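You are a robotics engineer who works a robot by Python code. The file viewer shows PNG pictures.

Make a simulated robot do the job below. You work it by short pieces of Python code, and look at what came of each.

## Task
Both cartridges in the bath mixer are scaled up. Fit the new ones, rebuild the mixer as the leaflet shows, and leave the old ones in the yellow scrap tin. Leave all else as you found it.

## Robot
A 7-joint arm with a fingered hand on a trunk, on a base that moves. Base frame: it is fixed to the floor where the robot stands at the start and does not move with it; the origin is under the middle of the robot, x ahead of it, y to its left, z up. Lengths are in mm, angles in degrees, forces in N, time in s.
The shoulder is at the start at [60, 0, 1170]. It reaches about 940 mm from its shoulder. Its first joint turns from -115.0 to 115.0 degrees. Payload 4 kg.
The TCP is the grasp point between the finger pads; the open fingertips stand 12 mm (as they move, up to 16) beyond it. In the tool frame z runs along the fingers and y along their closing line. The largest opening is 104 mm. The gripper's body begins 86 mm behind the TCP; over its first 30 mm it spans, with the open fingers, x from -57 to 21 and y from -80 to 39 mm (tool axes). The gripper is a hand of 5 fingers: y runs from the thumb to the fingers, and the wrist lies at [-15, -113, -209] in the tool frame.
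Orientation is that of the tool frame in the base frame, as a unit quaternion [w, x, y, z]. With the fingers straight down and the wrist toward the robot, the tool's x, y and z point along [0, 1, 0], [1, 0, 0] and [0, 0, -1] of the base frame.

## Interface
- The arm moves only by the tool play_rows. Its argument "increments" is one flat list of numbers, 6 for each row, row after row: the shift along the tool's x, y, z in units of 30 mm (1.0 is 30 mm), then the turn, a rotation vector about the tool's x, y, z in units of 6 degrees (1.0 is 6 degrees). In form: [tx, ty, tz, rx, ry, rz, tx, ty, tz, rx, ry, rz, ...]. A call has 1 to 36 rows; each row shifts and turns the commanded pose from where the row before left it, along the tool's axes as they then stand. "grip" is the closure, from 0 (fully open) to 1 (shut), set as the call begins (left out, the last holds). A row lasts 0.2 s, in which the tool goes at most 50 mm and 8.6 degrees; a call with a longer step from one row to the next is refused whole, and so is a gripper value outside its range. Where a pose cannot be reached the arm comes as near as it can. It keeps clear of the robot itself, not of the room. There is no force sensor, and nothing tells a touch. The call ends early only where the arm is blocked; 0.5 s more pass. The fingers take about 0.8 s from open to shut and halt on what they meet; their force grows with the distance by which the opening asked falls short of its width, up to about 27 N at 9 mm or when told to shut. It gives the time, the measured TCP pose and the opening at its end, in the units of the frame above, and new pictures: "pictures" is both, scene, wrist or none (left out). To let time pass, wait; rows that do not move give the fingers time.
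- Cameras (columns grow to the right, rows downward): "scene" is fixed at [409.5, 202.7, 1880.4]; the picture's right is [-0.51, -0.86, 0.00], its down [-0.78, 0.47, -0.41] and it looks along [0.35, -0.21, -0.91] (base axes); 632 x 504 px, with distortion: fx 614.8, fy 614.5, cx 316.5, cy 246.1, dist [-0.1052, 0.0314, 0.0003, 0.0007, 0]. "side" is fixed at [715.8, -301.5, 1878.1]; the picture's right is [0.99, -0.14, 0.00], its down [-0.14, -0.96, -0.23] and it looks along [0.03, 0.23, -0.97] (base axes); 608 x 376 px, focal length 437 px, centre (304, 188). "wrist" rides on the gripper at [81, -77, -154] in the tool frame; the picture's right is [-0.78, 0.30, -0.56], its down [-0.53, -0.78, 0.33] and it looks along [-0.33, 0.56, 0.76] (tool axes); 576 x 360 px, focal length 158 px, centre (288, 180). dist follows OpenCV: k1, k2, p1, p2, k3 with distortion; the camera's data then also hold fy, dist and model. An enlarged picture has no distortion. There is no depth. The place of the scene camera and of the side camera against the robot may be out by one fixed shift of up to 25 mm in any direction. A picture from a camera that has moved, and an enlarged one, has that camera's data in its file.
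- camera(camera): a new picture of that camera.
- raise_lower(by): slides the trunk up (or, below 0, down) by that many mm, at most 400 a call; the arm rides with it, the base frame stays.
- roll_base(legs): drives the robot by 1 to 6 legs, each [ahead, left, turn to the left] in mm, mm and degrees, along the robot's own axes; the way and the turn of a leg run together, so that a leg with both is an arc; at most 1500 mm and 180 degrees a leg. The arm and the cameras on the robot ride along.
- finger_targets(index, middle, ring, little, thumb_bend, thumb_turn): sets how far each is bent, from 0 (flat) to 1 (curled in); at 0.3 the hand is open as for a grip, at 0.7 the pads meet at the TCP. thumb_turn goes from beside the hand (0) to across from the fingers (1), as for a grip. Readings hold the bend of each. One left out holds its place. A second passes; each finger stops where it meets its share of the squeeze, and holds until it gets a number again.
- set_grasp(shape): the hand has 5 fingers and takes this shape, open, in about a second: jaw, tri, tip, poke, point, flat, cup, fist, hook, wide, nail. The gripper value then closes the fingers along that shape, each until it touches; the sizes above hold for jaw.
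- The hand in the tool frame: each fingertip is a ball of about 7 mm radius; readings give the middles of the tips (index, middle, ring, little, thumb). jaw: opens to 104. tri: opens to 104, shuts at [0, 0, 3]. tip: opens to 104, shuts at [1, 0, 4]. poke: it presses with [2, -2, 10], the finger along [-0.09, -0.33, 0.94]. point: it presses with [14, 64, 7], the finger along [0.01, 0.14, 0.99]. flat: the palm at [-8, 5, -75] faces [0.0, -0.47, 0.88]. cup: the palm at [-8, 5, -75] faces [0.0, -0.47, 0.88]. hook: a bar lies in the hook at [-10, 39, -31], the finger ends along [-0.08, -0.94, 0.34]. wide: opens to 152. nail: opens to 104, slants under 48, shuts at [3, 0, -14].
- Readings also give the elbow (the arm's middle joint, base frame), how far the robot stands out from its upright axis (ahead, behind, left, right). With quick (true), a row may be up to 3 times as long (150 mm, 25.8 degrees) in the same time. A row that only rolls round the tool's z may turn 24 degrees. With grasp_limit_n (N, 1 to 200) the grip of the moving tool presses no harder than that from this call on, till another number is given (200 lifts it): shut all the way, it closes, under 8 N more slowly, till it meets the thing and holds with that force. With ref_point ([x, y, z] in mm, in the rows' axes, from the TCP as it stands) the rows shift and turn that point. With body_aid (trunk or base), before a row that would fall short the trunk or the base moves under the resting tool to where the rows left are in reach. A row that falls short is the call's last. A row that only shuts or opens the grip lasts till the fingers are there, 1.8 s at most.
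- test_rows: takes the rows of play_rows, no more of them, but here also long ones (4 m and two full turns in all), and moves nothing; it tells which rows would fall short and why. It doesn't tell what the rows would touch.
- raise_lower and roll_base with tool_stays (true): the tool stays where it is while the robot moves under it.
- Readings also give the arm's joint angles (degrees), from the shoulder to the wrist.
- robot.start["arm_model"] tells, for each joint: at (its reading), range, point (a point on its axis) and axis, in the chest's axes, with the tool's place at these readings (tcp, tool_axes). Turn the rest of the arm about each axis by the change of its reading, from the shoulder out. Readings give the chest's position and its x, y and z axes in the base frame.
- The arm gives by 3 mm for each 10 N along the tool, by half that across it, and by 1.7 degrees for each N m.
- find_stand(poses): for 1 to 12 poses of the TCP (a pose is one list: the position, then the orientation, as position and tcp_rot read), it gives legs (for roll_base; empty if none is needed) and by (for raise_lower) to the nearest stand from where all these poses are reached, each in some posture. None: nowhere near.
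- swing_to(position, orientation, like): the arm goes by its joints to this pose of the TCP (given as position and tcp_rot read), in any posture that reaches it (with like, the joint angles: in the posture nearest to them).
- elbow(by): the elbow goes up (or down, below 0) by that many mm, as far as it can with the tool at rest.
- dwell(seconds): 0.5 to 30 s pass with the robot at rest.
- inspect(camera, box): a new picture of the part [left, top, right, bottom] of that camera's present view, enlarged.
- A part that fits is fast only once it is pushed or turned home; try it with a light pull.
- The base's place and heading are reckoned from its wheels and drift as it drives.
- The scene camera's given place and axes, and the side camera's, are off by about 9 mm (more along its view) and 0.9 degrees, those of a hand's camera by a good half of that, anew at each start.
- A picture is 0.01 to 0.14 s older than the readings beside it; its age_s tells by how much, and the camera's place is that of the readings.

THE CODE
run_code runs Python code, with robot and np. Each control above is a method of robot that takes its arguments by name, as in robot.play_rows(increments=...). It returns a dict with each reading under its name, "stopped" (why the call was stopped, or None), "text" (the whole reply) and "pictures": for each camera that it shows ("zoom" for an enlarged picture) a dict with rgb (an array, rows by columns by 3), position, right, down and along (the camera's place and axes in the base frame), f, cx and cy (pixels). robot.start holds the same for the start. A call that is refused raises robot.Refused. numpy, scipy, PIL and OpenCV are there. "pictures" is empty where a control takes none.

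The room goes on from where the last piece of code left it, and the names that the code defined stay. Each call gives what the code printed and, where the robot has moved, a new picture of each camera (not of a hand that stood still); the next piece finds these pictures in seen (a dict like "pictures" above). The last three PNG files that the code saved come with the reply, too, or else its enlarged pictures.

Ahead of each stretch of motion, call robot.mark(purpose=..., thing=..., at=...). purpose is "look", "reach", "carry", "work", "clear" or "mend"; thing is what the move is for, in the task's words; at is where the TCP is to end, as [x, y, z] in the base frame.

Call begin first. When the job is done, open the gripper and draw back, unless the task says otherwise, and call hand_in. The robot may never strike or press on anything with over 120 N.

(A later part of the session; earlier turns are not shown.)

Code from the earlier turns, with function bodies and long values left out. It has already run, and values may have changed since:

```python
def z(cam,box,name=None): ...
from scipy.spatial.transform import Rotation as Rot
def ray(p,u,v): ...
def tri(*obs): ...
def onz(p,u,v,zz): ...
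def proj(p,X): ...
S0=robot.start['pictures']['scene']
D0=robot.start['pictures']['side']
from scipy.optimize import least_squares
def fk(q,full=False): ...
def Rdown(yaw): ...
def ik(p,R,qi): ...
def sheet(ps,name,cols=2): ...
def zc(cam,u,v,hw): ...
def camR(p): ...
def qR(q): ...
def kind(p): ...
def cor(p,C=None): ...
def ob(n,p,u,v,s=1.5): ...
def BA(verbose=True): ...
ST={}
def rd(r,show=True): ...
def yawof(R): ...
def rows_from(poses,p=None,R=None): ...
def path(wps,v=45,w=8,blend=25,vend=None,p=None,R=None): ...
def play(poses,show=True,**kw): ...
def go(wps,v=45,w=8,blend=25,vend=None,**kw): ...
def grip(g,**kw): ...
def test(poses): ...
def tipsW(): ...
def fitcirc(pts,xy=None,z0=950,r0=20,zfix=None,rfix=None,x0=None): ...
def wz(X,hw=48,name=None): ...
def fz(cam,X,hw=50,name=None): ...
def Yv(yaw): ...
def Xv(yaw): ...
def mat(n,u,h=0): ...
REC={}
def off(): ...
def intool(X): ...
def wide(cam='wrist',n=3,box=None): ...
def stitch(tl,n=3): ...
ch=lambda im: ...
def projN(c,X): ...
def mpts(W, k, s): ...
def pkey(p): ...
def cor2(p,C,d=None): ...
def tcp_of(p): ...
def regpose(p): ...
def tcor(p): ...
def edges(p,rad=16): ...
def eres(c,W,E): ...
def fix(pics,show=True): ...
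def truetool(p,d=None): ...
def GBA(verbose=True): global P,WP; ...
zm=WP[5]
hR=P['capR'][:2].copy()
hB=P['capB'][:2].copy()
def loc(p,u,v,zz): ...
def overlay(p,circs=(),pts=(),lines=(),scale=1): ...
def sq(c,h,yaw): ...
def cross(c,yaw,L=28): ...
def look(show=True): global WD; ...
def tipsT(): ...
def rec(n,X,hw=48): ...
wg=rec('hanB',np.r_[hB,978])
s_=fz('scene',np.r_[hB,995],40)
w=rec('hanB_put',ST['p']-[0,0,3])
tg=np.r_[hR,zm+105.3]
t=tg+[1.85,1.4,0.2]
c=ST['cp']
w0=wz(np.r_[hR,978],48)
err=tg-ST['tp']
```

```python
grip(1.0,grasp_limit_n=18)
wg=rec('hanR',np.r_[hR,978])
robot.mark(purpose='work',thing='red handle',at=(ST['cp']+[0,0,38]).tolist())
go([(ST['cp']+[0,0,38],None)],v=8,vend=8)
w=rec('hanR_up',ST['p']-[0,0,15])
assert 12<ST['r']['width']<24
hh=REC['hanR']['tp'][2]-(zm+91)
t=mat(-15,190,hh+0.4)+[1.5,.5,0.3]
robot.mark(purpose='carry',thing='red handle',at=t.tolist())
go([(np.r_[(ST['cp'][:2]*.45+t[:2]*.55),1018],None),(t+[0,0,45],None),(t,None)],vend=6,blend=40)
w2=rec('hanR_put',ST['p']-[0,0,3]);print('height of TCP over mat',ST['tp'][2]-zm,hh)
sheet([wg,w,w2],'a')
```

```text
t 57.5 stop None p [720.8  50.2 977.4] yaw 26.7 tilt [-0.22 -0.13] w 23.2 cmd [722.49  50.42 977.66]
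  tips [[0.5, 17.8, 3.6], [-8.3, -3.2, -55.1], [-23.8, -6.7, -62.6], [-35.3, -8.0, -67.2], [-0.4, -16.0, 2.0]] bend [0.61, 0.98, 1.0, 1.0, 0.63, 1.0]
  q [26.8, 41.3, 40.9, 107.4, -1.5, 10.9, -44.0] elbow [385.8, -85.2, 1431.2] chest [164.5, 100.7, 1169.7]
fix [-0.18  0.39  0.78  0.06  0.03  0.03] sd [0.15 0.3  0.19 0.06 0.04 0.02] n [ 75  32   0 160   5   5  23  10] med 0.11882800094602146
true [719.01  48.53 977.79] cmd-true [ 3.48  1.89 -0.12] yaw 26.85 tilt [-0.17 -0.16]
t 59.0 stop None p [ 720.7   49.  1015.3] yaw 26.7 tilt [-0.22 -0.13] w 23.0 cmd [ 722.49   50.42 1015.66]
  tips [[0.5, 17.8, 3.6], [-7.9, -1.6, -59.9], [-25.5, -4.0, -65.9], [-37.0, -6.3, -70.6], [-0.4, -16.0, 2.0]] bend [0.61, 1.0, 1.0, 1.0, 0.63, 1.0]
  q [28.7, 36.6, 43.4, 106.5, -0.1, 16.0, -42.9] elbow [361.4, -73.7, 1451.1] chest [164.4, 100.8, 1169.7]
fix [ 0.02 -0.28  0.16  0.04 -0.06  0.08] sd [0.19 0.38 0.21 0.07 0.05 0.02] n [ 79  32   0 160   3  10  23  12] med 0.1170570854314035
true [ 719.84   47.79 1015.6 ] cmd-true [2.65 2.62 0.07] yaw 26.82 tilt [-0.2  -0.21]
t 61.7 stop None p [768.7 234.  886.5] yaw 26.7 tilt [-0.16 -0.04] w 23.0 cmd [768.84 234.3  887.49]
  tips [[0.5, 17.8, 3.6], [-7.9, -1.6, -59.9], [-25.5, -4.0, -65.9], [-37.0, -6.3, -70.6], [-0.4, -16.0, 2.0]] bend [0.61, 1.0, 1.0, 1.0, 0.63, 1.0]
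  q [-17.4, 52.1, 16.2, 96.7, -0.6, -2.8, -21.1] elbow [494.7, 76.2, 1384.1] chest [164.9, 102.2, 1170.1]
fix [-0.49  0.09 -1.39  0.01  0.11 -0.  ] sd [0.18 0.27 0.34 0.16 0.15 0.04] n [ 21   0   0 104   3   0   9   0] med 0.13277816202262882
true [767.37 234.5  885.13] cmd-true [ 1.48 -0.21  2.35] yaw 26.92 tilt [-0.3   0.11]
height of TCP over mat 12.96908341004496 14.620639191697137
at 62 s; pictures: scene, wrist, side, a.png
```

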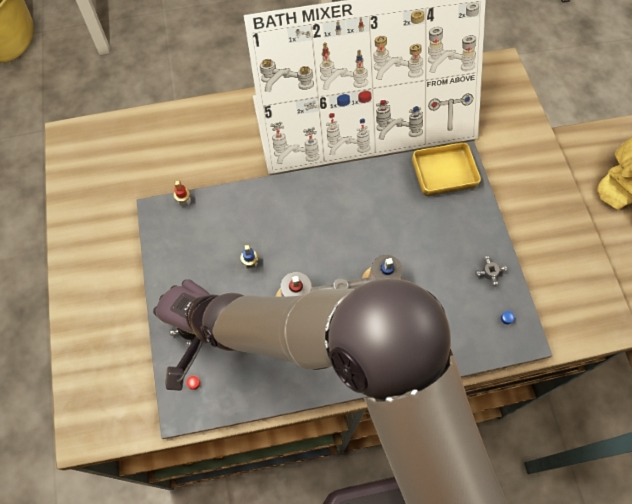

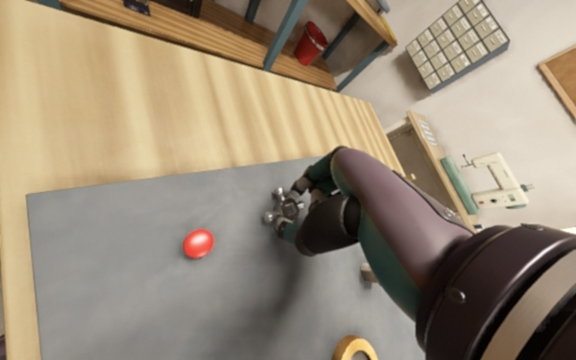

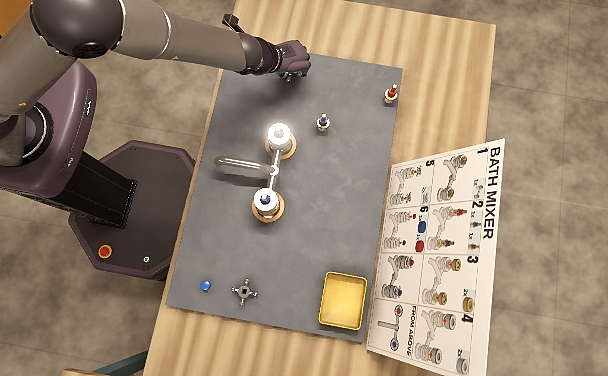

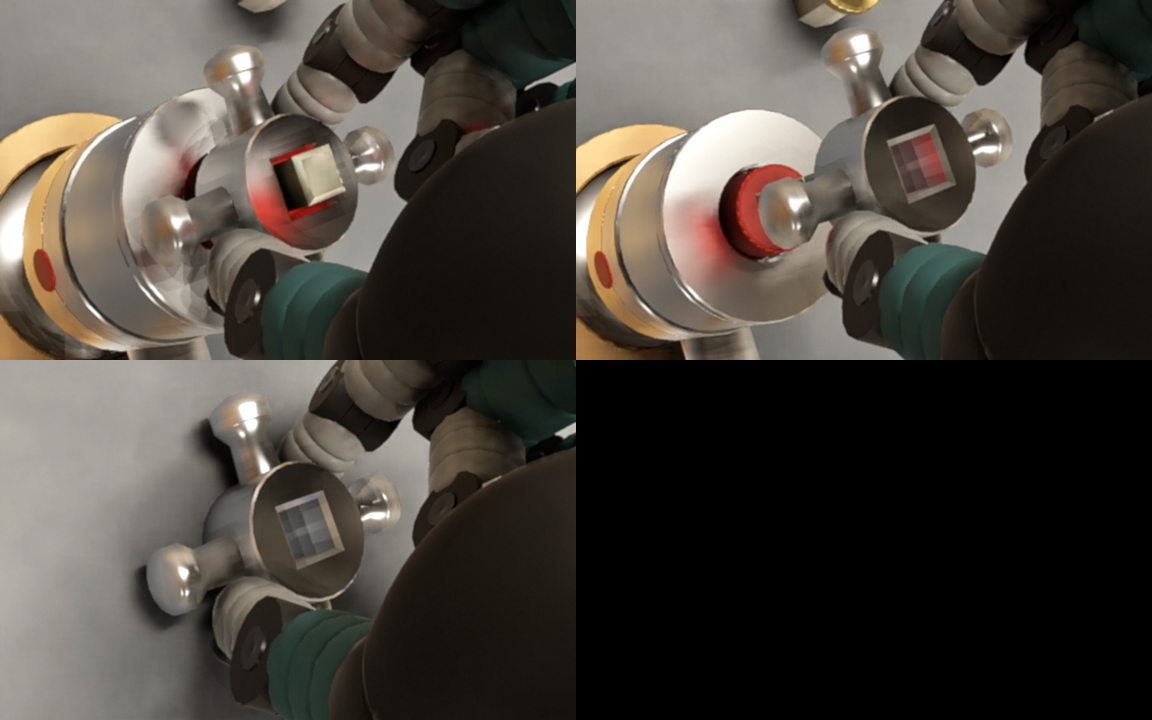

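```python
robot.mark(purpose='clear',thing='red handle',at=(ST['cp']+[0,0,40]).tolist())
grip(0.55)
REC['hanR_put']['wopen']=wz(ST['p']-[0,0,3],48)
tg=np.r_[hR,zm+77];t=tg+[2.2,1.5,0]
robot.mark(purpose='reach',thing='red shroud',at=tg.tolist())
c=ST['cp']
go([(c+[0,0,75],None),(np.r_[c[:2]*.6+t[:2]*.4,1015],None),(t+[0,0,62],None)],blend=40,grip=0.55)
rd(robot.set_grasp(shape='tri'),False)
go([(t,None)],v=22,vend=8,grip=0.3)
o=look();w0=wz(np.r_[hR,950],56)
err=tg-ST['tp'];print('err',err,ST['tR'].T@err)
sheet([overlay(w0,[(np.r_[hR,zm+86],25)],tipsT()),fz('scene',np.r_[hR,955],42)],'a')
```

```text
t 63.4 stop None p [768.8 234.  886.9] yaw 26.7 tilt [-0.22 -0.13] w 47.7 cmd [768.84 234.3  887.49]
  tips [[0.0, 31.1, 4.1], [-8.6, -4.7, -47.3], [-24.9, -6.1, -56.0], [-35.6, -7.4, -62.5], [0.1, -31.2, 3.2]] bend [0.51, 0.93, 0.96, 0.97, 0.51, 1.0]
  q [-17.4, 52.1, 16.1, 96.7, -0.6, -2.8, -21.1] elbow [494.7, 76.2, 1384.1] chest [164.8, 102.1, 1170.1]
t 65.9 stop None p [ 721.8   50.  1013.1] yaw 26.7 tilt [-0.22 -0.13] w 47.7 cmd [ 722.84   50.52 1011.16]
  tips [[0.0, 31.1, 4.1], [-8.6, -4.7, -47.3], [-24.2, -7.0, -54.9], [-35.6, -7.4, -62.5], [0.3, -31.2, 2.7]] bend [0.51, 0.93, 0.95, 0.96, 0.51, 1.0]
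  q [27.8, 36.9, 42.3, 106.5, 1.5, 15.6, -44.4] elbow [361.4, -67.8, 1448.0] chest [163.8, 100.3, 1170.2]
t 68.5 stop None p [722.2  47.9 949.4] yaw 26.7 tilt [-0.22 -0.13] w 73.0 cmd [722.84  50.52 949.16]
  tips [[8.1, 43.5, 3.7], [-7.0, 44.0, 3.8], [-24.2, -7.0, -54.9], [-35.6, -7.4, -62.5], [0.2, -44.1, 3.4]] bend [0.42, 0.42, 0.95, 0.96, 0.42, 0.99]
  q [25.3, 45.0, 38.8, 107.0, -1.1, 7.7, -46.2] elbow [397.3, -87.3, 1418.2] chest [164.0, 100.1, 1170.2]
fix [-1.1  -0.72  0.54  0.08 -0.01  0.07] sd [0.12 0.25 0.16 0.05 0.03 0.02] n [ 72  33   0 160   3   5  23   8] med 0.11025637551396833
true [720.81  47.77 950.  ] cmd-true [ 2.02  2.75 -0.83] yaw 26.84 tilt [-0.16 -0.12]
err [-0.18  1.25 -0.83] [1.19 0.4  0.83]
at 69 s; pictures: scene, wrist, side, a.png
```

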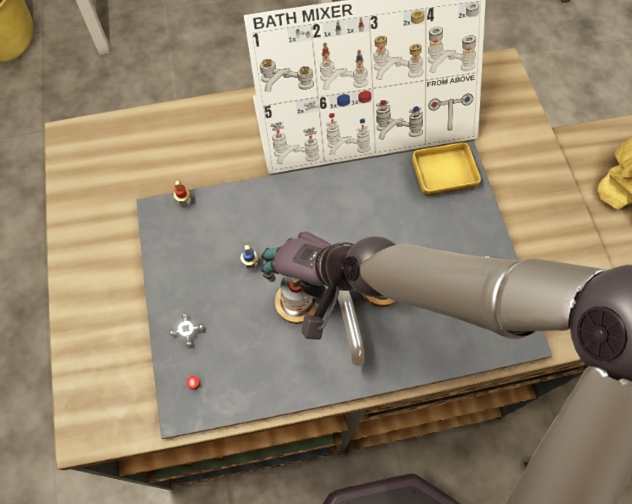

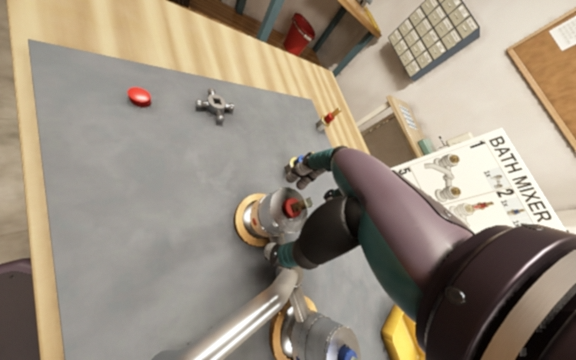

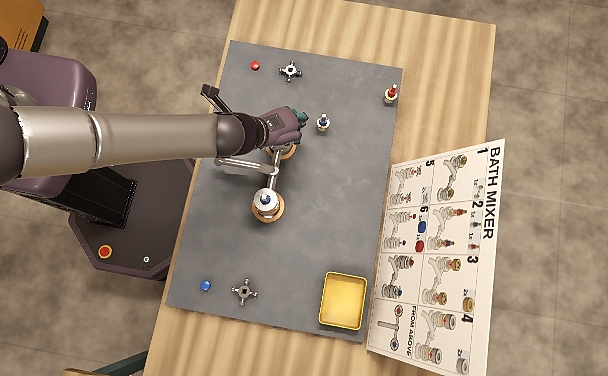

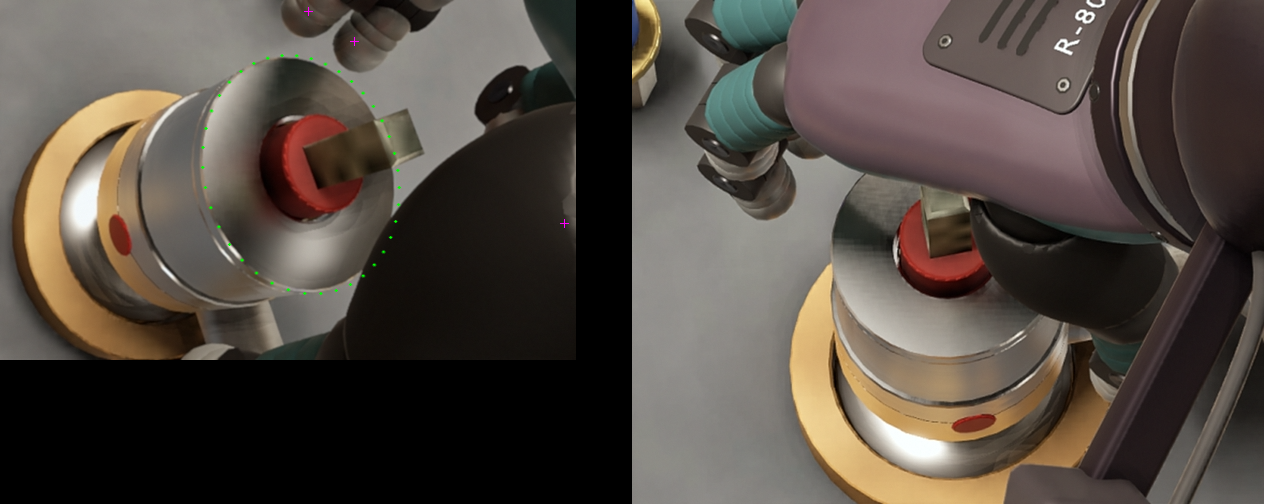

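```python
grip(1.0,grasp_limit_n=12)
wg=rec('shrR',np.r_[hR,950],56)
robot.mark(purpose='work',thing='red shroud',at=(ST['cp']+[0,0,72]).tolist())
go([(ST['cp']+[0,0,12],None)],v=6,vend=6)
look();w=wz(np.r_[hR,955],56)
sheet([wg,w,fz('scene',np.r_[hR,955],42)],'a')
```

```text
t 70.4 stop None p [722.4  48.  949.1] yaw 26.7 tilt [-0.22 -0.13] w 42.4 cmd [722.84  50.52 949.16]
  tips [[10.1, 27.7, 4.9], [-8.2, 27.2, 3.0], [-24.8, -6.7, -58.8], [-36.0, -7.8, -65.0], [0.5, -29.6, 2.7]] bend [0.54, 0.55, 0.97, 0.99, 0.54, 1.0]
  q [25.2, 45.0, 38.8, 107.0, -1.1, 7.7, -46.2] elbow [400.9, -91.0, 1415.9] chest [164.2, 100.2, 1170.1]
fix [-1.1  -0.72  0.54  0.09 -0.01  0.07] sd [0.12 0.25 0.16 0.05 0.04 0.02] n [ 72  35   0 160   3   5  23   7] med 0.11885701673777377
true [721.08  47.86 949.77] cmd-true [ 1.76  2.65 -0.6 ] yaw 26.84 tilt [-0.2  -0.14]
t 71.5 stop None p [721.6  50.6 961.8] yaw 26.7 tilt [-0.22 -0.13] w 39.9 cmd [722.84  50.52 961.16]
  tips [[10.3, 27.3, 3.5], [-8.6, 27.0, 3.8], [-25.1, -6.1, -65.5], [-36.8, -6.0, -70.0], [0.5, -29.6, 2.7]] bend [0.54, 0.55, 1.0, 1.0, 0.54, 1.0]
  q [25.5, 43.5, 39.4, 107.1, -0.7, 9.0, -45.7] elbow [389.9, -88.1, 1424.0] chest [164.0, 100.2, 1170.2]
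fix [-1.15  0.38 -1.07  0.06  0.05  0.06] sd [0.13 0.27 0.17 0.05 0.04 0.02] n [ 73  33   0 160   3   5  23   9] med 0.12248836078824248
true [721.03  48.57 961.17] cmd-true [ 1.81  1.94 -0.  ] yaw 26.85 tilt [-0.19 -0.15]
at 72 s; pictures: scene, wrist, side, a.png
```

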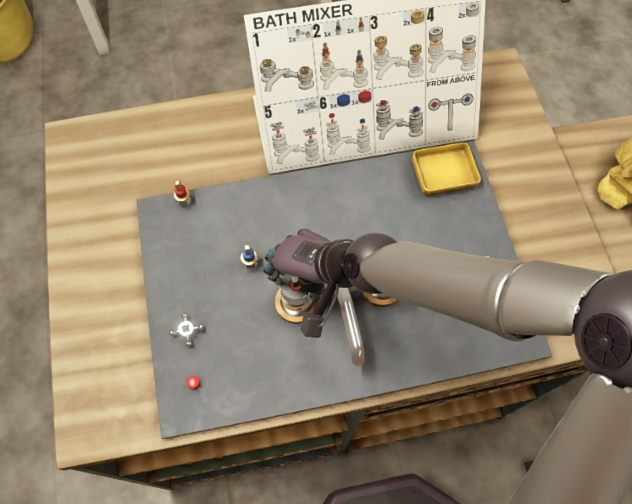

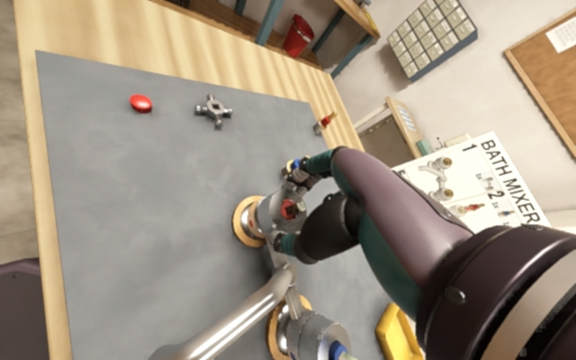

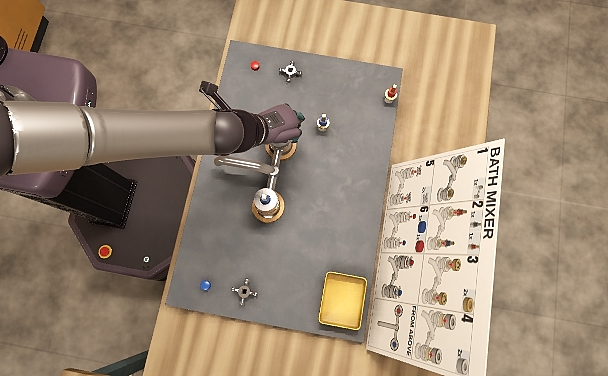

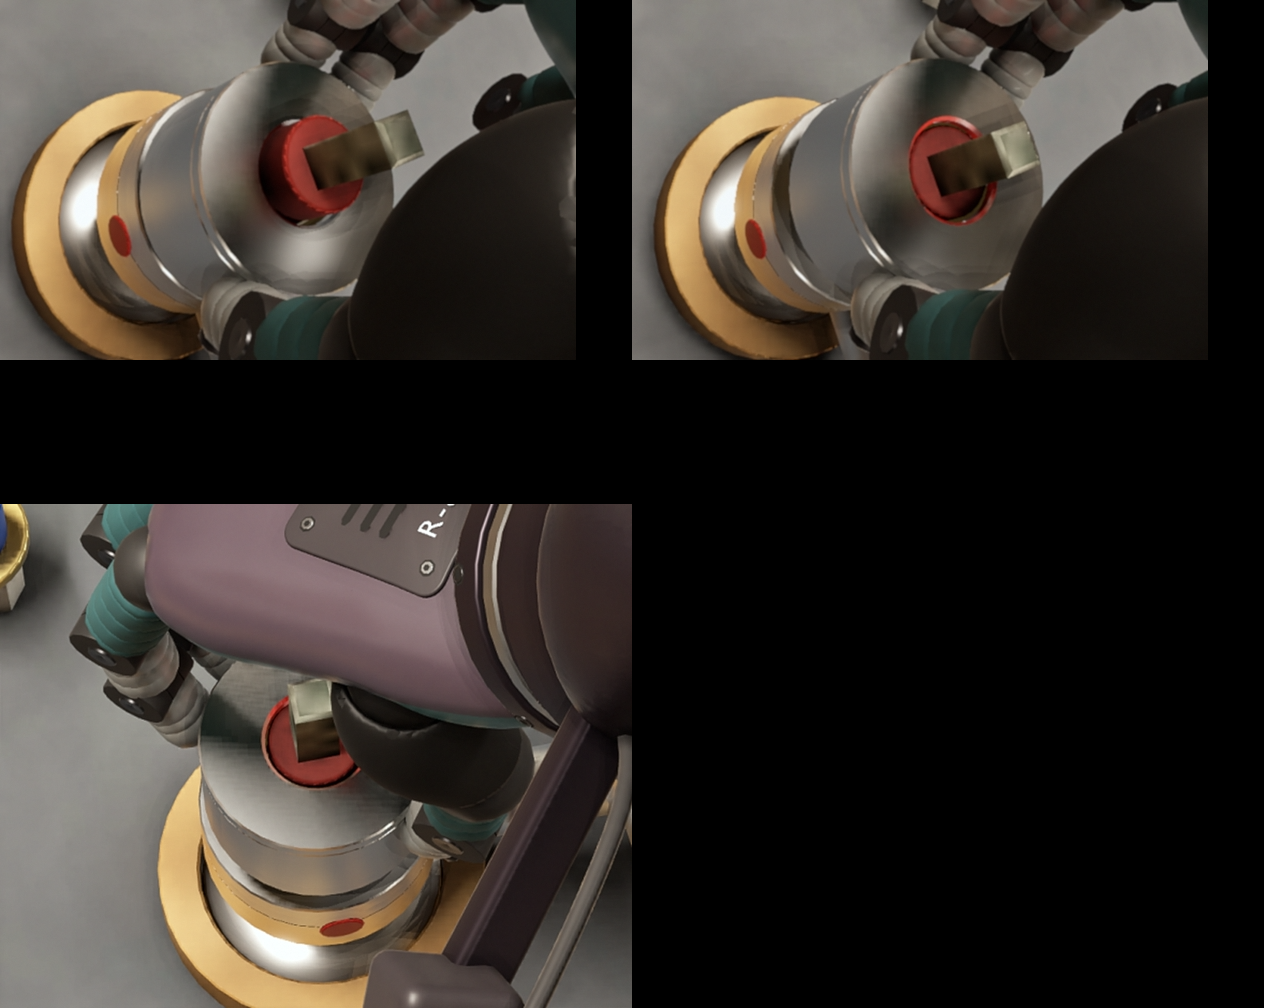

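```python
go([(ST['cp']+[0,0,62],None)],v=14,vend=12)
w=rec('shrR_up',ST['p']-[0,0,35],64)
hh=REC['shrR']['tp'][2]-(zm+55)
t=mat(-105,105,hh+0.8)+[1.5,1,0.3]
robot.mark(purpose='carry',thing='red shroud',at=t.tolist())
go([(np.r_[(ST['cp'][:2]*.3+t[:2]*.7),1022],None),(t+[0,0,50],None),(t,None)],vend=6,blend=40)
w2=rec('shrR_put',ST['p']-[0,0,8],56);print('height of TCP over mat',ST['tp'][2]-zm,hh)
sheet([w,w2,fz('side',np.r_[hR,950],30),fz('scene',np.r_[hR,950],36)],'a')
```

```text
t 73.0 stop None p [ 722.2   48.6 1020.5] yaw 26.7 tilt [-0.22 -0.13] w 39.6 cmd [ 722.84   50.52 1023.16]
  tips [[10.3, 27.3, 3.5], [-8.6, 27.0, 3.8], [-25.0, -5.2, -64.8], [-36.6, -4.9, -71.7], [0.5, -29.6, 2.7]] bend [0.54, 0.55, 1.0, 1.0, 0.54, 1.0]
  q [28.4, 35.8, 43.0, 106.1, 1.4, 17.0, -43.8] elbow [359.3, -69.1, 1452.5] chest [163.8, 100.3, 1170.1]
fix [ 0.26  0.87 -0.42  0.07 -0.02 -0.11] sd [0.2  0.4  0.21 0.07 0.05 0.02] n [ 80  33   0 160   8  10  23  12] med 0.1148094799526323
true [ 721.05   48.16 1021.44] cmd-true [1.78 2.36 1.73] yaw 26.88 tilt [-0.18 -0.18]
t 75.5 stop None p [654.8 182.9 894.6] yaw 26.7 tilt [-0.22 -0.13] w 39.6 cmd [656.34 183.14 895.87]
  tips [[10.3, 27.3, 3.5], [-7.5, 26.3, 3.7], [-25.0, -5.2, -64.8], [-36.6, -4.9, -71.7], [0.5, -29.6, 2.7]] bend [0.54, 0.55, 1.0, 1.0, 0.54, 1.0]
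  q [-1.6, 44.0, 26.2, 120.7, 3.2, -15.1, -32.7] elbow [452.4, 11.3, 1423.0] chest [165.7, 100.2, 1169.5]
fix [-0.32 -0.16 -1.13  0.16 -0.01  0.01] sd [0.19 0.47 0.27 0.13 0.05 0.05] n [ 60  17   0 159   7   0  12  11] med 0.14457457050131667
true [654.8  181.72 895.35] cmd-true [1.54 1.42 0.51] yaw 26.83 tilt [-0.1  -0.18]
height of TCP over mat 23.189262923467368 22.602486865818605
at 75 s; pictures: scene, wrist, side, a.png
```

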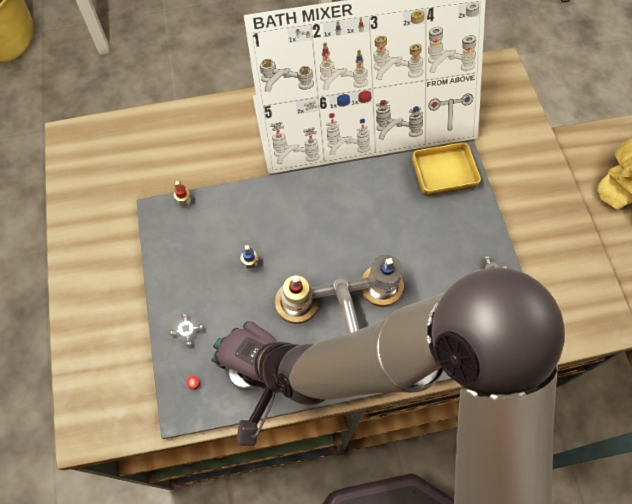

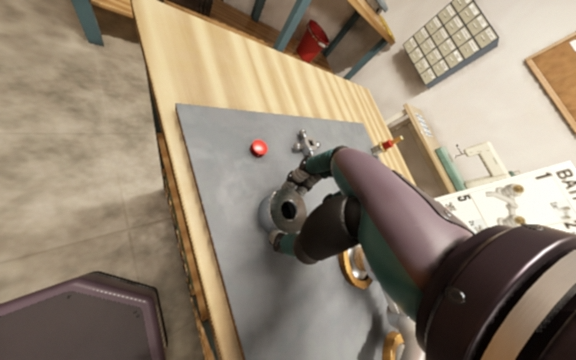

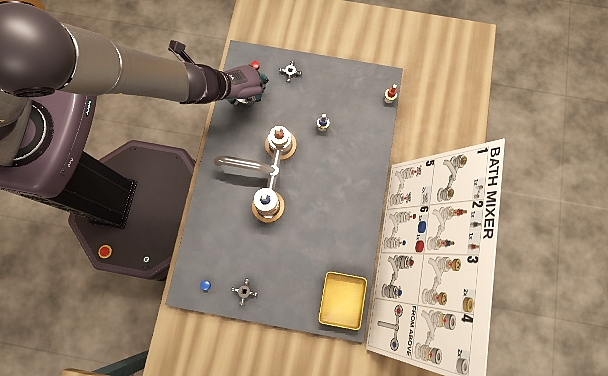

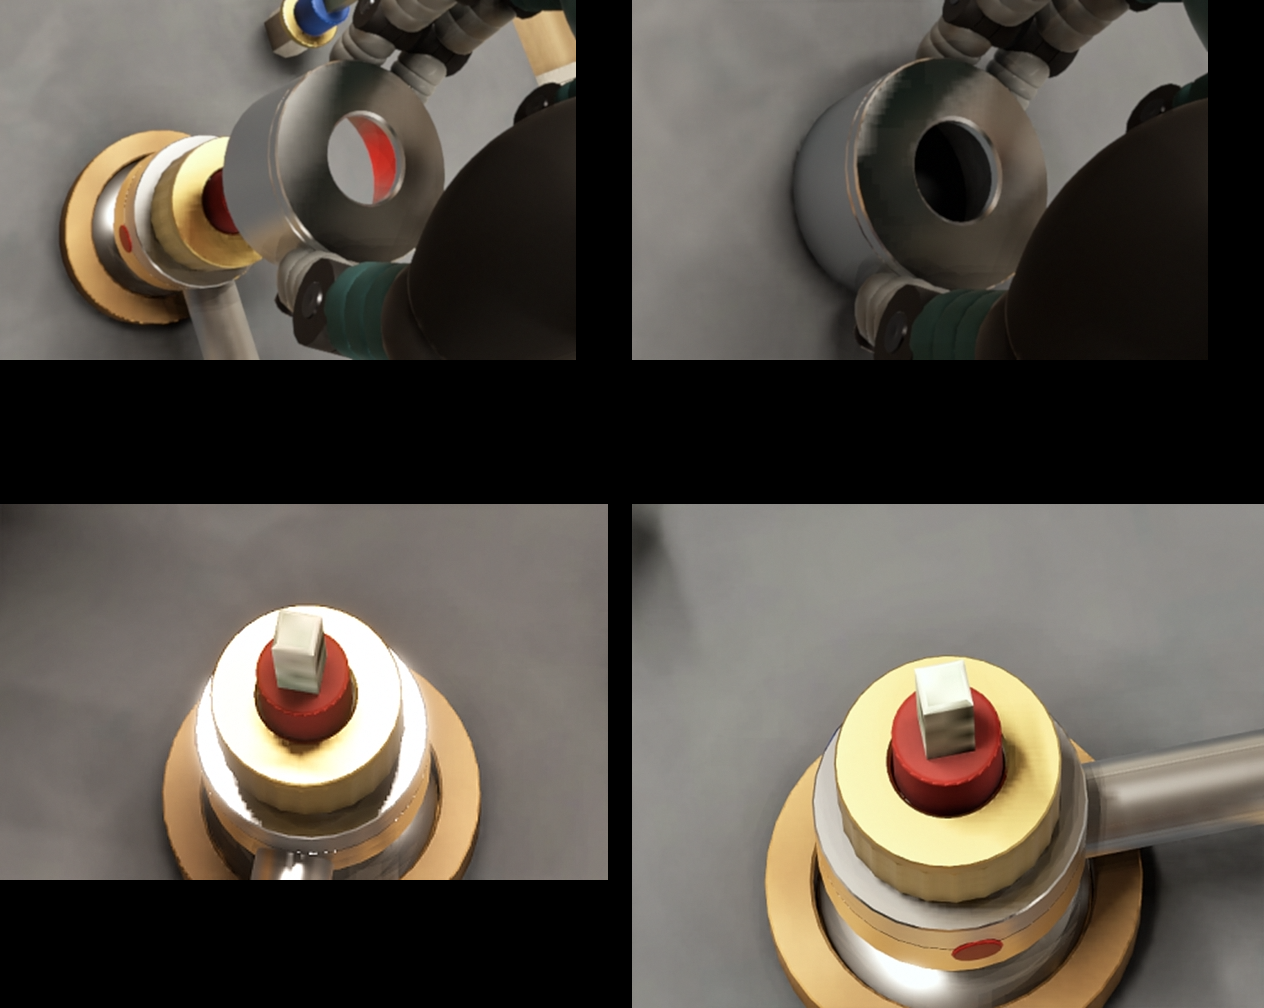

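```python
def fitcirc(pts,xy=None,z0=950,r0=20,zfix=None,rfix=None,x0=None):
    def un(x):
        c=np.array(xy) if xy is not None else x[2:4]
        return (x[0] if rfix is None else rfix),(x[1] if zfix is None else zfix),c
    cp_=[(tcor(p),u+.5,v+.5) for p,u,v in pts]
    def f(x):
        r,zz,c=un(x);return [np.linalg.norm(onz(p,u,v,zz)[:2]-c)-r for p,u,v in cp_]+[1e-4*(x[0]-r0),1e-4*(x[1]-z0)]
    init=[r0,z0]
    if xy is None: init+=list(x0 if x0 is not None else np.mean([onz(p,u,v,zfix or z0)[:2] for p,u,v in cp_],0))
    s=least_squares(f,init);r,zz,c=un(s.x);return float(round(r,2)),float(round(zz-zm,2)),c,np.round(s.fun[:-2],2)
nRs=fz('scene',np.r_[hR,950],36);nRd=fz('side',np.r_[hR,950],30)
print('nut top',fitcirc([(nRs,203,258),(nRs,316,152),(nRs,429,258),(nRs,316,362),(nRd,211,190),(nRd,306,101),(nRd,402,190),(nRd,306,280)],None,950,21))
print('nut bot',fitcirc([(nRs,316,398),(nRd,306,309)],hR,rfix=21,z0=930))
print('body top',fitcirc([(nRs,182,300),(nRs,318,426),(nRs,453,300),(nRd,196,225),(nRd,310,339),(nRd,427,225)],None,928,25))
robot.mark(purpose='clear',thing='red shroud',at=(ST['cp']+[0,0,40]).tolist())
grip(0.33)
REC['shrR_put']['wopen']=wz(ST['p']-[0,0,8],56)
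tg=np.r_[hB,zm+77];t=tg+[3.6,1.2,0]
robot.mark(purpose='reach',thing='blue shroud',at=tg.tolist())
c=ST['cp']
go([(c+[0,0,80],None),(np.r_[c[:2]*.75+t[:2]*.25,1025],None),(t+[0,0,72],None),(t,None)],blend=35,vend=7)
o=look();w0=wz(np.r_[hB,950],56)
err=tg-ST['tp'];print('err',err,ST['tR'].T@err)
sheet([REC['shrR_put']['wopen'],overlay(w0,[(np.r_[hB,zm+86],25)],tipsT()),fz('scene',np.r_[hB,955],42)],'a')
```

```text
nut top (20.78, 77.86, array([720.84,  48.94]), array([ 0.14, -0.1 ,  0.08, -0.14,  0.11, -0.1 ,  0.06, -0.05]))
nut bot (21.0, 59.1, array([720.64,  49.02]), array([-0.02,  0.02]))
body top (25.75, 54.68, array([720.93,  48.69]), array([ 0.18, -0.35, -0.49,  0.37,  0.5 , -0.2 ]))
t 76.9 stop None p [654.5 183.  894.6] yaw 26.7 tilt [-0.22 -0.13] w 72.3 cmd [656.34 183.14 895.87]
  tips [[9.0, 42.2, 3.9], [-7.9, 41.6, 4.3], [-25.3, -6.5, -56.3], [-35.5, -7.3, -61.7], [0.8, -43.2, 2.4]] bend [0.43, 0.43, 0.95, 0.96, 0.42, 0.99]
  q [-1.7, 44.0, 26.2, 120.7, 3.2, -15.1, -32.7] elbow [451.3, 10.6, 1423.1] chest [165.6, 100.2, 1169.5]
t 80.4 stop None p [675.6 -94.3 946.3] yaw 26.7 tilt [-0.22 -0.13] w 72.3 cmd [676.96 -92.35 949.16]
  tips [[9.0, 42.2, 3.9], [-7.9, 41.6, 4.3], [-25.3, -6.5, -56.3], [-36.5, -8.6, -62.0], [0.8, -43.2, 2.4]] bend [0.43, 0.43, 0.95, 0.96, 0.42, 0.99]
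  q [51.4, 51.7, 48.5, 103.9, -7.3, 19.3, -60.4] elbow [317.6, -176.5, 1386.5] chest [165.2, 100.3, 1169.8]
fix [-1.06 -0.34  0.84  0.05 -0.   -0.01] sd [0.16 0.28 0.14 0.04 0.04 0.02] n [82 64 33 95 10  2  9 23] med 0.11135128924902585
true [674.41 -95.06 948.1 ] cmd-true [2.55 2.71 1.06] yaw 26.87 tilt [-0.17 -0.17]
err [-1.05  1.51  1.06] [ 1.82 -0.25 -1.07]
at 80 s; pictures: scene, wrist, side, a.png
```

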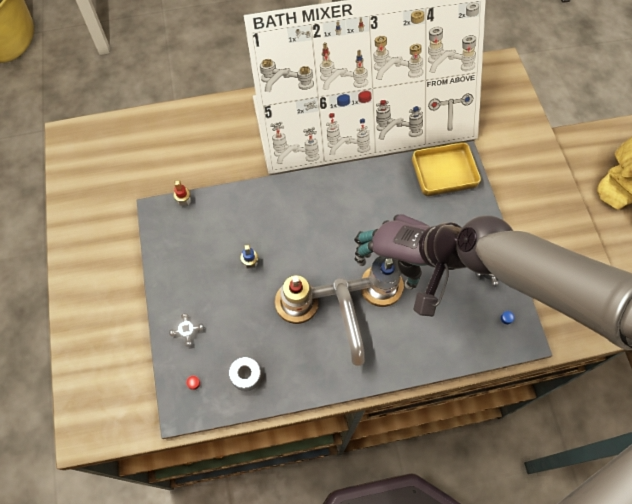

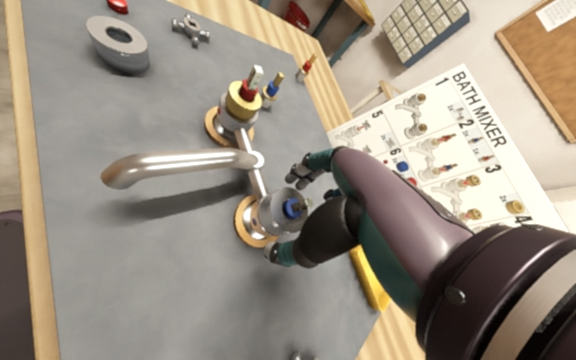

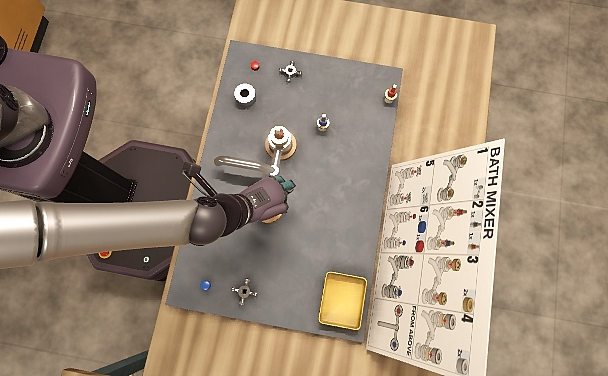

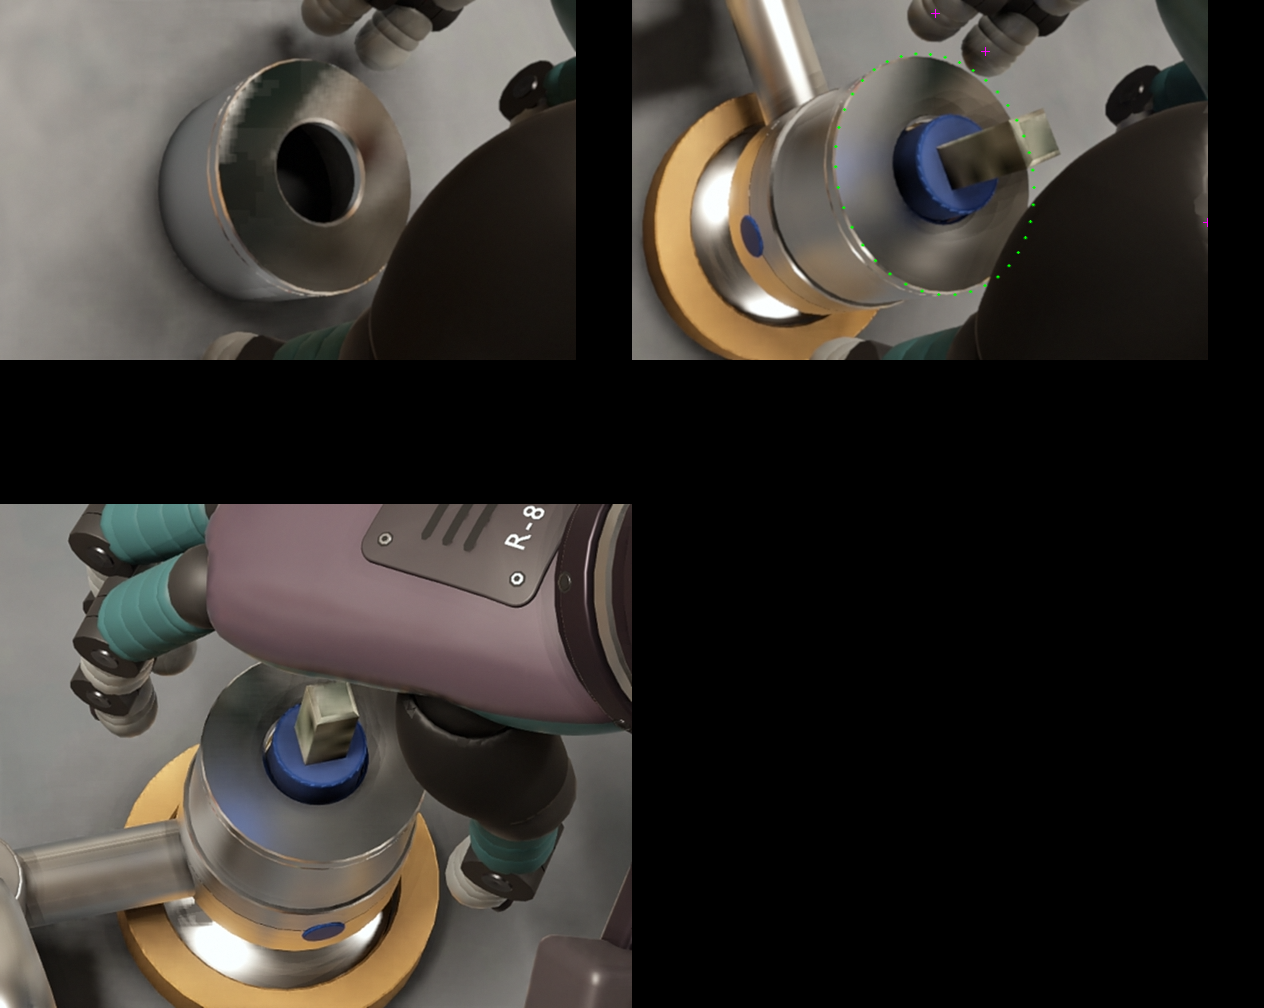

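```python
play([(ST['cp']+err*[1,1,.5],ST['cR'])]*5,grip=1.0,grasp_limit_n=12)
wg=rec('shrB',np.r_[hB,950],56)
robot.mark(purpose='work',thing='blue shroud',at=(ST['cp']+[0,0,74]).tolist())
go([(ST['cp']+[0,0,74],None)],v=11,vend=11)
w=rec('shrB_up',ST['p']-[0,0,35],64)
assert 35<ST['r']['width']<50
hh=REC['shrB']['tp'][2]-(zm+55)
t=mat(-100,-255,hh+0.8)+[3.5,2,0.5]
robot.mark(purpose='carry',thing='blue shroud',at=t.tolist())
go([(np.r_[(ST['cp'][:2]*.3+t[:2]*.7),1022],None),(t+[0,0,50],None),(t,None)],vend=6,blend=40)
w2=rec('shrB_put',ST['p']-[0,0,8],56);print('height of TCP over mat',ST['tp'][2]-zm,hh)
nBs=fz('scene',np.r_[hB,950],36);nBd=fz('side',np.r_[hB,950],30)
sheet([w,w2,nBd,nBs],'a')
```

```text
t 82.0 stop None p [675.7 -91.9 948.6] yaw 26.7 tilt [-0.12 -0.2 ] w 41.4 cmd [675.9  -90.84 949.7 ]
  tips [[9.2, 26.4, 4.4], [-9.1, 27.0, 4.3], [-25.3, -6.5, -56.3], [-37.5, -7.9, -62.4], [-0.3, -32.5, 2.1]] bend [0.55, 0.55, 0.95, 0.96, 0.52, 1.0]
  q [51.4, 51.5, 48.6, 104.2, -7.2, 19.1, -60.3] elbow [313.9, -174.8, 1388.5] chest [165.5, 100.5, 1169.8]
fix [-1.25 -1.36  0.29 -0.09 -0.05 -0.06] sd [0.16 0.3  0.14 0.04 0.04 0.02] n [83 65 33 97 10  0  9 23] med 0.10870795523478739
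true [674.28 -93.31 948.91] cmd-true [1.62 2.47 0.79] yaw 26.88 tilt [-0.18 -0.2 ]
t 83.9 stop None p [ 674.5  -93.5 1023.5] yaw 26.7 tilt [-0.22 -0.13] w 39.5 cmd [ 675.9   -90.84 1023.7 ]
  tips [[9.2, 26.4, 4.4], [-9.6, 25.8, 3.8], [-25.5, -3.7, -66.0], [-36.9, -5.2, -70.7], [0.4, -30.9, 1.8]] bend [0.55, 0.56, 1.0, 1.0, 0.53, 1.0]
  q [55.3, 42.6, 54.4, 103.4, -3.7, 27.9, -57.9] elbow [288.6, -145.9, 1428.1] chest [165.1, 100.5, 1169.8]
fix [-1.26 -1.4   0.8   0.15  0.04  0.06] sd [0.21 0.35 0.17 0.05 0.04 0.02] n [116  54  48 159  13   9  13  23] med 0.11936232511705855
true [ 672.95  -94.02 1024.01] cmd-true [ 2.96  3.18 -0.31] yaw 26.84 tilt [-0.19 -0.17]
t 87.2 stop None p [ 545.8 -159.3  894. ] yaw 26.7 tilt [-0.12 -0.2 ] w 39.3 cmd [ 547.66 -158.46  895.21]
  tips [[9.2, 26.4, 4.4], [-9.0, 25.4, 6.2], [-25.5, -3.7, -66.0], [-36.9, -5.2, -70.7], [-1.6, -31.3, 3.6]] bend [0.56, 0.55, 1.0, 1.0, 0.54, 1.0]
  q [74.7, 58.7, 49.9, 113.0, -11.3, 19.4, -78.0] elbow [204.7, -215.6, 1354.8] chest [163.7, 99.5, 1170.3]
fix [ 0.   -0.59 -0.37 -0.03 -0.09 -0.02] sd [0.1  0.31 0.2  0.1  0.06 0.03] n [91 45 55  2  0 10 18 17] med 0.10983732002163094
true [ 544.73 -160.61  893.27] cmd-true [2.93 2.15 1.94] yaw 26.81 tilt [-0.17 -0.22]
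height of TCP over mat 21.106221593345026 21.74604135275672
at 87 s; pictures: scene, wrist, side, a.png
```

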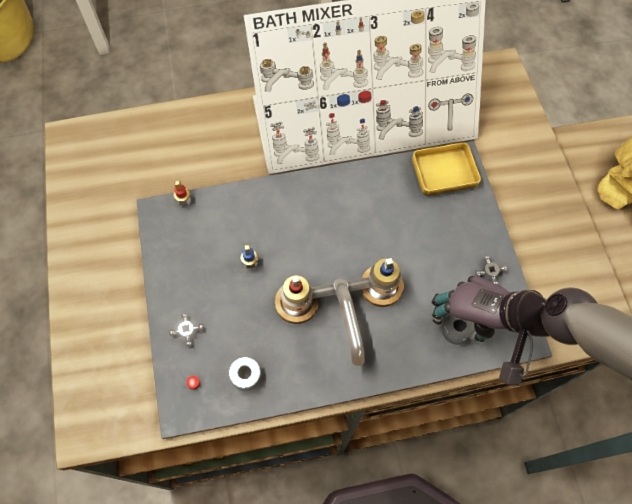

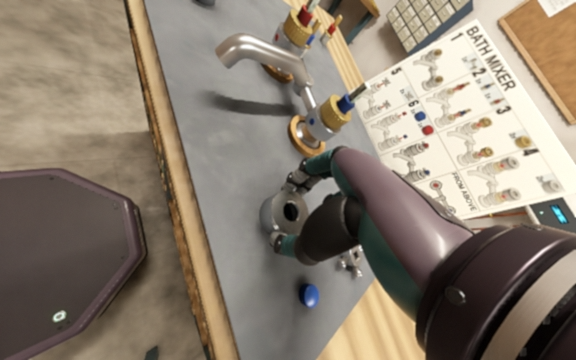

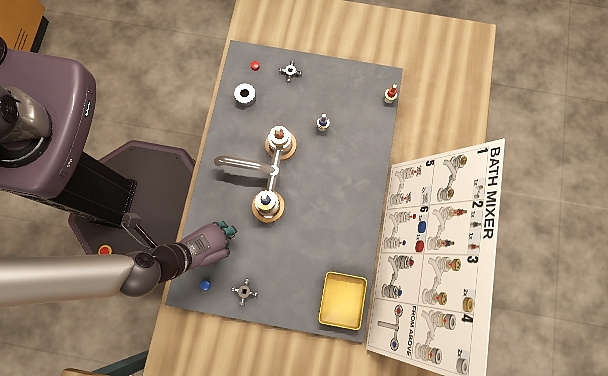

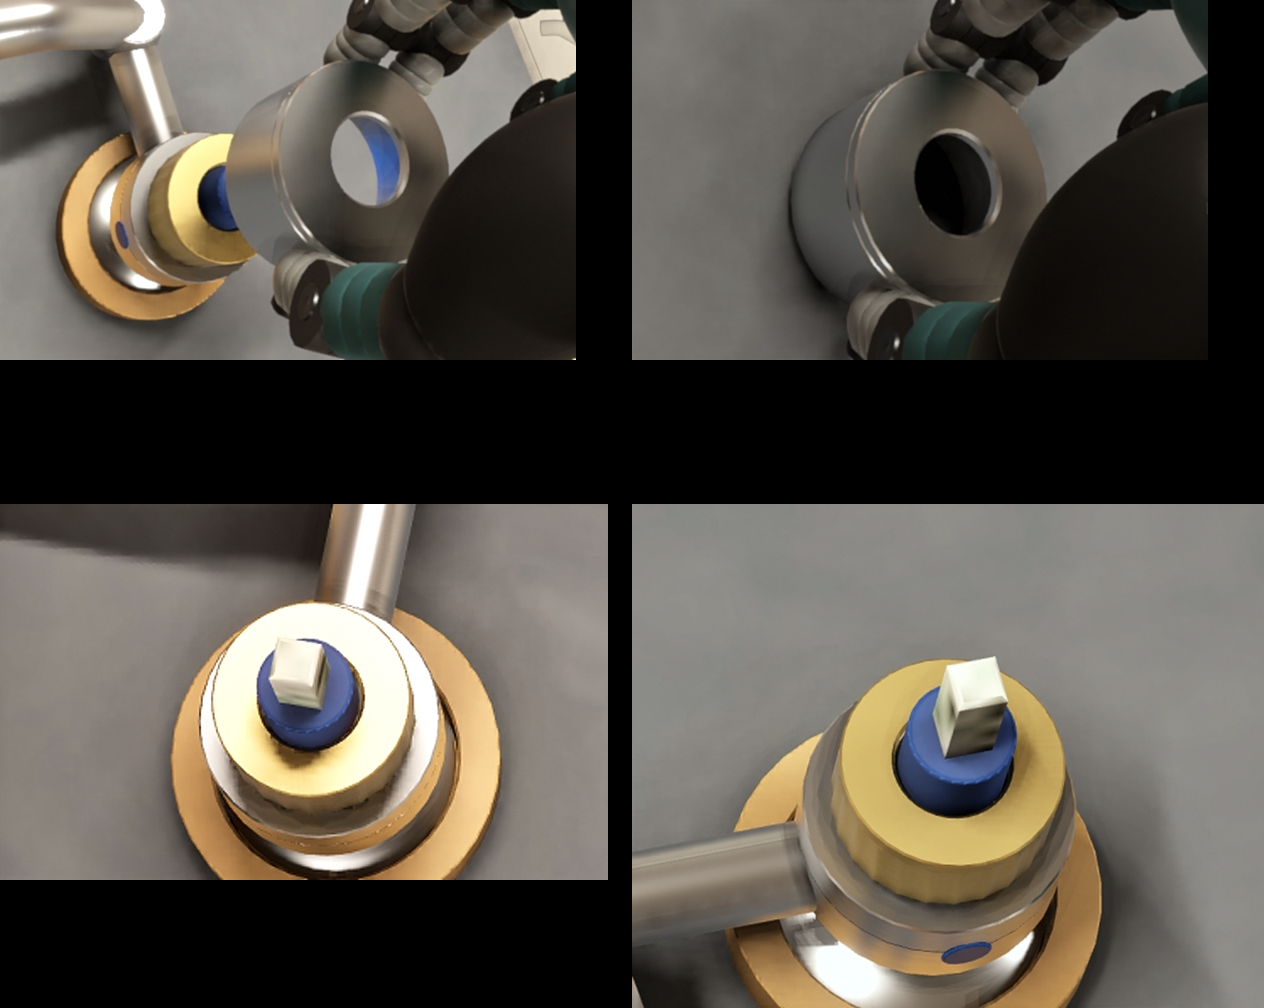

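```python
print('nut top B',fitcirc([(nBs,209,260),(nBs,320,155),(nBs,432,260),(nBs,320,363),(nBd,213,195),(nBd,313,98),(nBd,414,195),(nBd,313,294)],None,950,21))
def tst(poses):
    t=robot.test_rows(increments=rows_from(poses))['text'];print(t.split('fingertips')[0])
for h,nm in((hB,'B'),(hR,'R')):
  for y0,y1 in((-150,130),(-130,110)):
    ps=[(ST['cp']+[0,0,130],ST['cR'])]
    for k in range(1,5): ps.append((ps[0][0]*(1-k/4)+np.r_[h,1010]*k/4,Rdown(26.6+(y0-26.6)*k/4)))
    ps.append((np.r_[h,944],Rdown(y0)))
    for y in np.arange(y0+20,y1+1,20): ps.append((np.r_[h,944],Rdown(y)))
    print(nm,y0,y1);tst(ps)
# my own model: joint path
CH=np.array([164.5,100.5,1169.8]);RC=Rot.from_euler('z',-18.2,degrees=True).as_matrix()
for sg in (-1,1):
    q=np.array(REC['shrB']['q'])
    for y in 26.6+sg*np.arange(0,181 if sg<0 else 121,20):
        q,e=ik(RC.T@(np.r_[hB,944]-CH),RC.T@Rdown(y),q);pts=fk(q,True)[2]@RC.T+CH
        print(round(y),np.round(q),round(e,1),'elbow',np.round(pts[3]))
print('spout',tri((cor(S0),357,352),(cor(D0),224,160)))
```

```text
nut top B (21.0, 76.85, array([673.7 , -93.86]), array([-0.25, -0.14, -0.15, -0.08,  0.15,  0.15,  0.24,  0.07]))
B -150 130
every row is in reach

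B -130 110
every row is in reach

R -150 130
every row is in reach

R -130 110
every row is in reach

27 [ 51.  52.  48. 104.  -7.  19. -61.] 0.0 elbow [ 317. -179. 1384.]
7 [ 42.  44.  37. 111.   3.   4. -48.] 0.0 elbow [ 339. -130. 1423.]
-13 [ 25.  37.  21. 115.  21.  -6. -38.] 0.0 elbow [ 374.  -63. 1450.]
-33 [  0.  35.  -1. 116.  50. -10. -38.] 0.0 elbow [ 409.   17. 1458.]
-53 [ -0.  36.   5. 113.  90. -25. -58.] 0.0 elbow [ 416.   17. 1453.]
-73 [ -2.  39.   8. 108. 108. -40. -56.] 0.0 elbow [ 430.   19. 1443.]
-93 [ -3.  42.   9. 100. 121. -53. -51.] 0.0 elbow [ 449.   19. 1428.]
-113 [ -4.  47.  10.  91. 132. -65. -44.] 0.0 elbow [ 467.   17. 1410.]
-133 [ -3.  51.   9.  82. 142. -76. -35.] 0.0 elbow [ 483.   10. 1390.]
-153 [ -2.  55.   8.  74. 152. -84. -25.] 0.0 elbow [ 495.   -1. 1371.]
27 [ 51.  52.  48. 104.  -7.  19. -61.] 0.0 elbow [ 317. -179. 1384.]
47 [ 53.  59.  53.  96. -11.  36. -76.] 0.0 elbow [ 317. -204. 1350.]
67 [ 50.  64.  56.  87. -15.  52. -89.] 0.0 elbow [ 335. -213. 1322.]
87 [  46.   68.   57.   78.  -19.   68. -102.] 0.0 elbow [ 364. -211. 1300.]
107 [  40.   71.   57.   70.  -23.   82. -116.] 0.0 elbow [ 395. -201. 1283.]
127 [  34.   73.   57.   65.  -29.   93. -130.] 0.0 elbow [ 424. -185. 1273.]
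147 [  29.   73.   57.   62.  -36.  101. -144.] 0.0 elbow [ 447. -167. 1270.]
spout (array([588.32,  15.54, 923.69]), [np.float64(1.9552136388048145), np.float64(1.9552136388047792)])
at 87 s; pictures: scene, wrist, side
```

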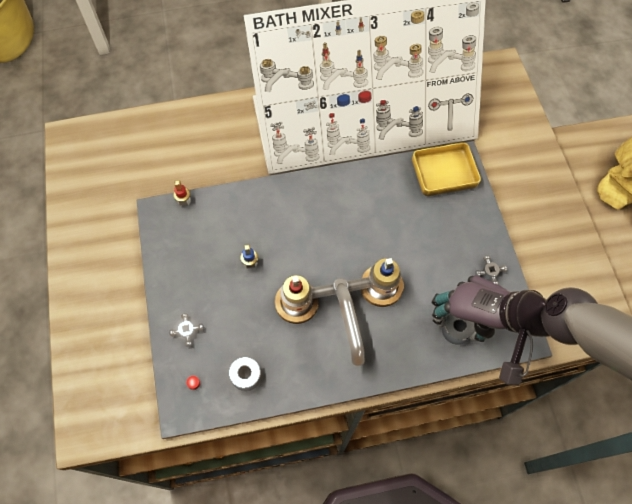

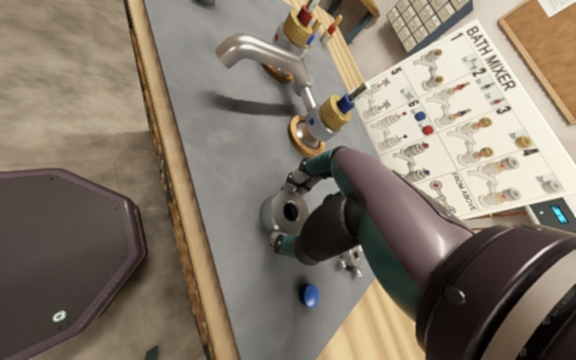

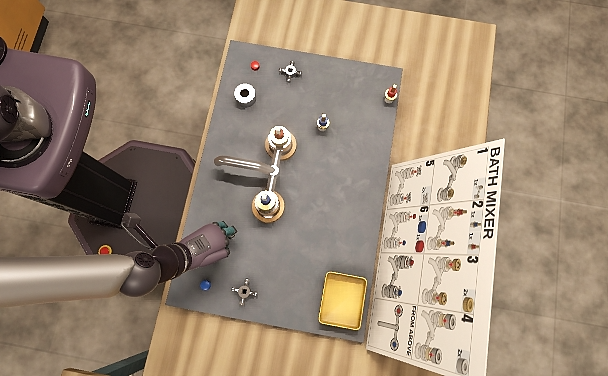

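```python
robot.mark(purpose='clear',thing='blue shroud',at=(ST['cp']+[0,0,40]).tolist())
grip(0.33)
REC['shrB_put']['wopen']=wz(ST['p']-[0,0,8],56)
tg=np.r_[hB,zm+72];t=tg+[2.5,1.5,0.5]
robot.mark(purpose='reach',thing='blue nut',at=tg.tolist())
c=ST['cp']
go([(c+[0,0,60],None),(np.r_[c[:2]*.7+t[:2]*.3,1015],-20),(t+[0,0,75],-125),(t+[0,0,35],-140),(t,-140)],blend=30,vend=7,w=8.5)
o=look();w0=wz(np.r_[hB,945],56)
err=tg-ST['tp'];print('err',err,ST['tR'].T@err)
sheet([REC['shrB_put']['wopen'],overlay(w0,[(np.r_[hB,zm+77.5],20.8)],tipsT())],'a')
```

```text
t 88.9 stop None p [ 547.7 -159.2  894.7] yaw 26.7 tilt [-0.12 -0.2 ] w 71.4 cmd [ 547.66 -158.46  895.21]
  tips [[9.2, 41.9, 4.7], [-8.9, 41.5, 4.0], [-25.0, -7.3, -55.2], [-37.4, -8.2, -62.3], [0.6, -43.4, 2.8]] bend [0.43, 0.43, 0.96, 0.96, 0.43, 0.99]
  q [74.6, 58.6, 49.9, 113.0, -11.2, 19.5, -78.0] elbow [204.7, -215.6, 1354.8] chest [163.7, 99.5, 1170.3]
t 95.6 stop None p [676.5 -91.7 943.4] yaw -140.1 tilt [ 0.21 -0.1 ] w 71.4 cmd [675.86 -92.05 944.66]
  tips [[9.2, 41.9, 4.7], [-8.9, 41.5, 4.0], [-24.7, -6.3, -55.0], [-36.7, -7.6, -61.5], [0.6, -43.4, 2.8]] bend [0.43, 0.43, 0.95, 0.96, 0.43, 0.99]
  q [-47.5, 82.0, -77.9, 79.8, 42.8, 82.4, 97.2] elbow [522.1, 251.7, 1217.1] chest [166.4, 100.8, 1168.6]
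fix [ 0.45 -0.9   0.02 -0.08  0.12 -0.06] sd [0.21 0.36 0.41 0.13 0.1  0.13] n [  0   0 122   0   4   5  15  23] med 0.15312838284540306
true [674.18 -93.99 943.98] cmd-true [1.68 1.94 0.68] yaw -139.93 tilt [ 0.14 -0.03]
err [-0.82  0.44  0.18] [-0.87  0.35 -0.18]
at 96 s; pictures: scene, wrist, side, a.png
```

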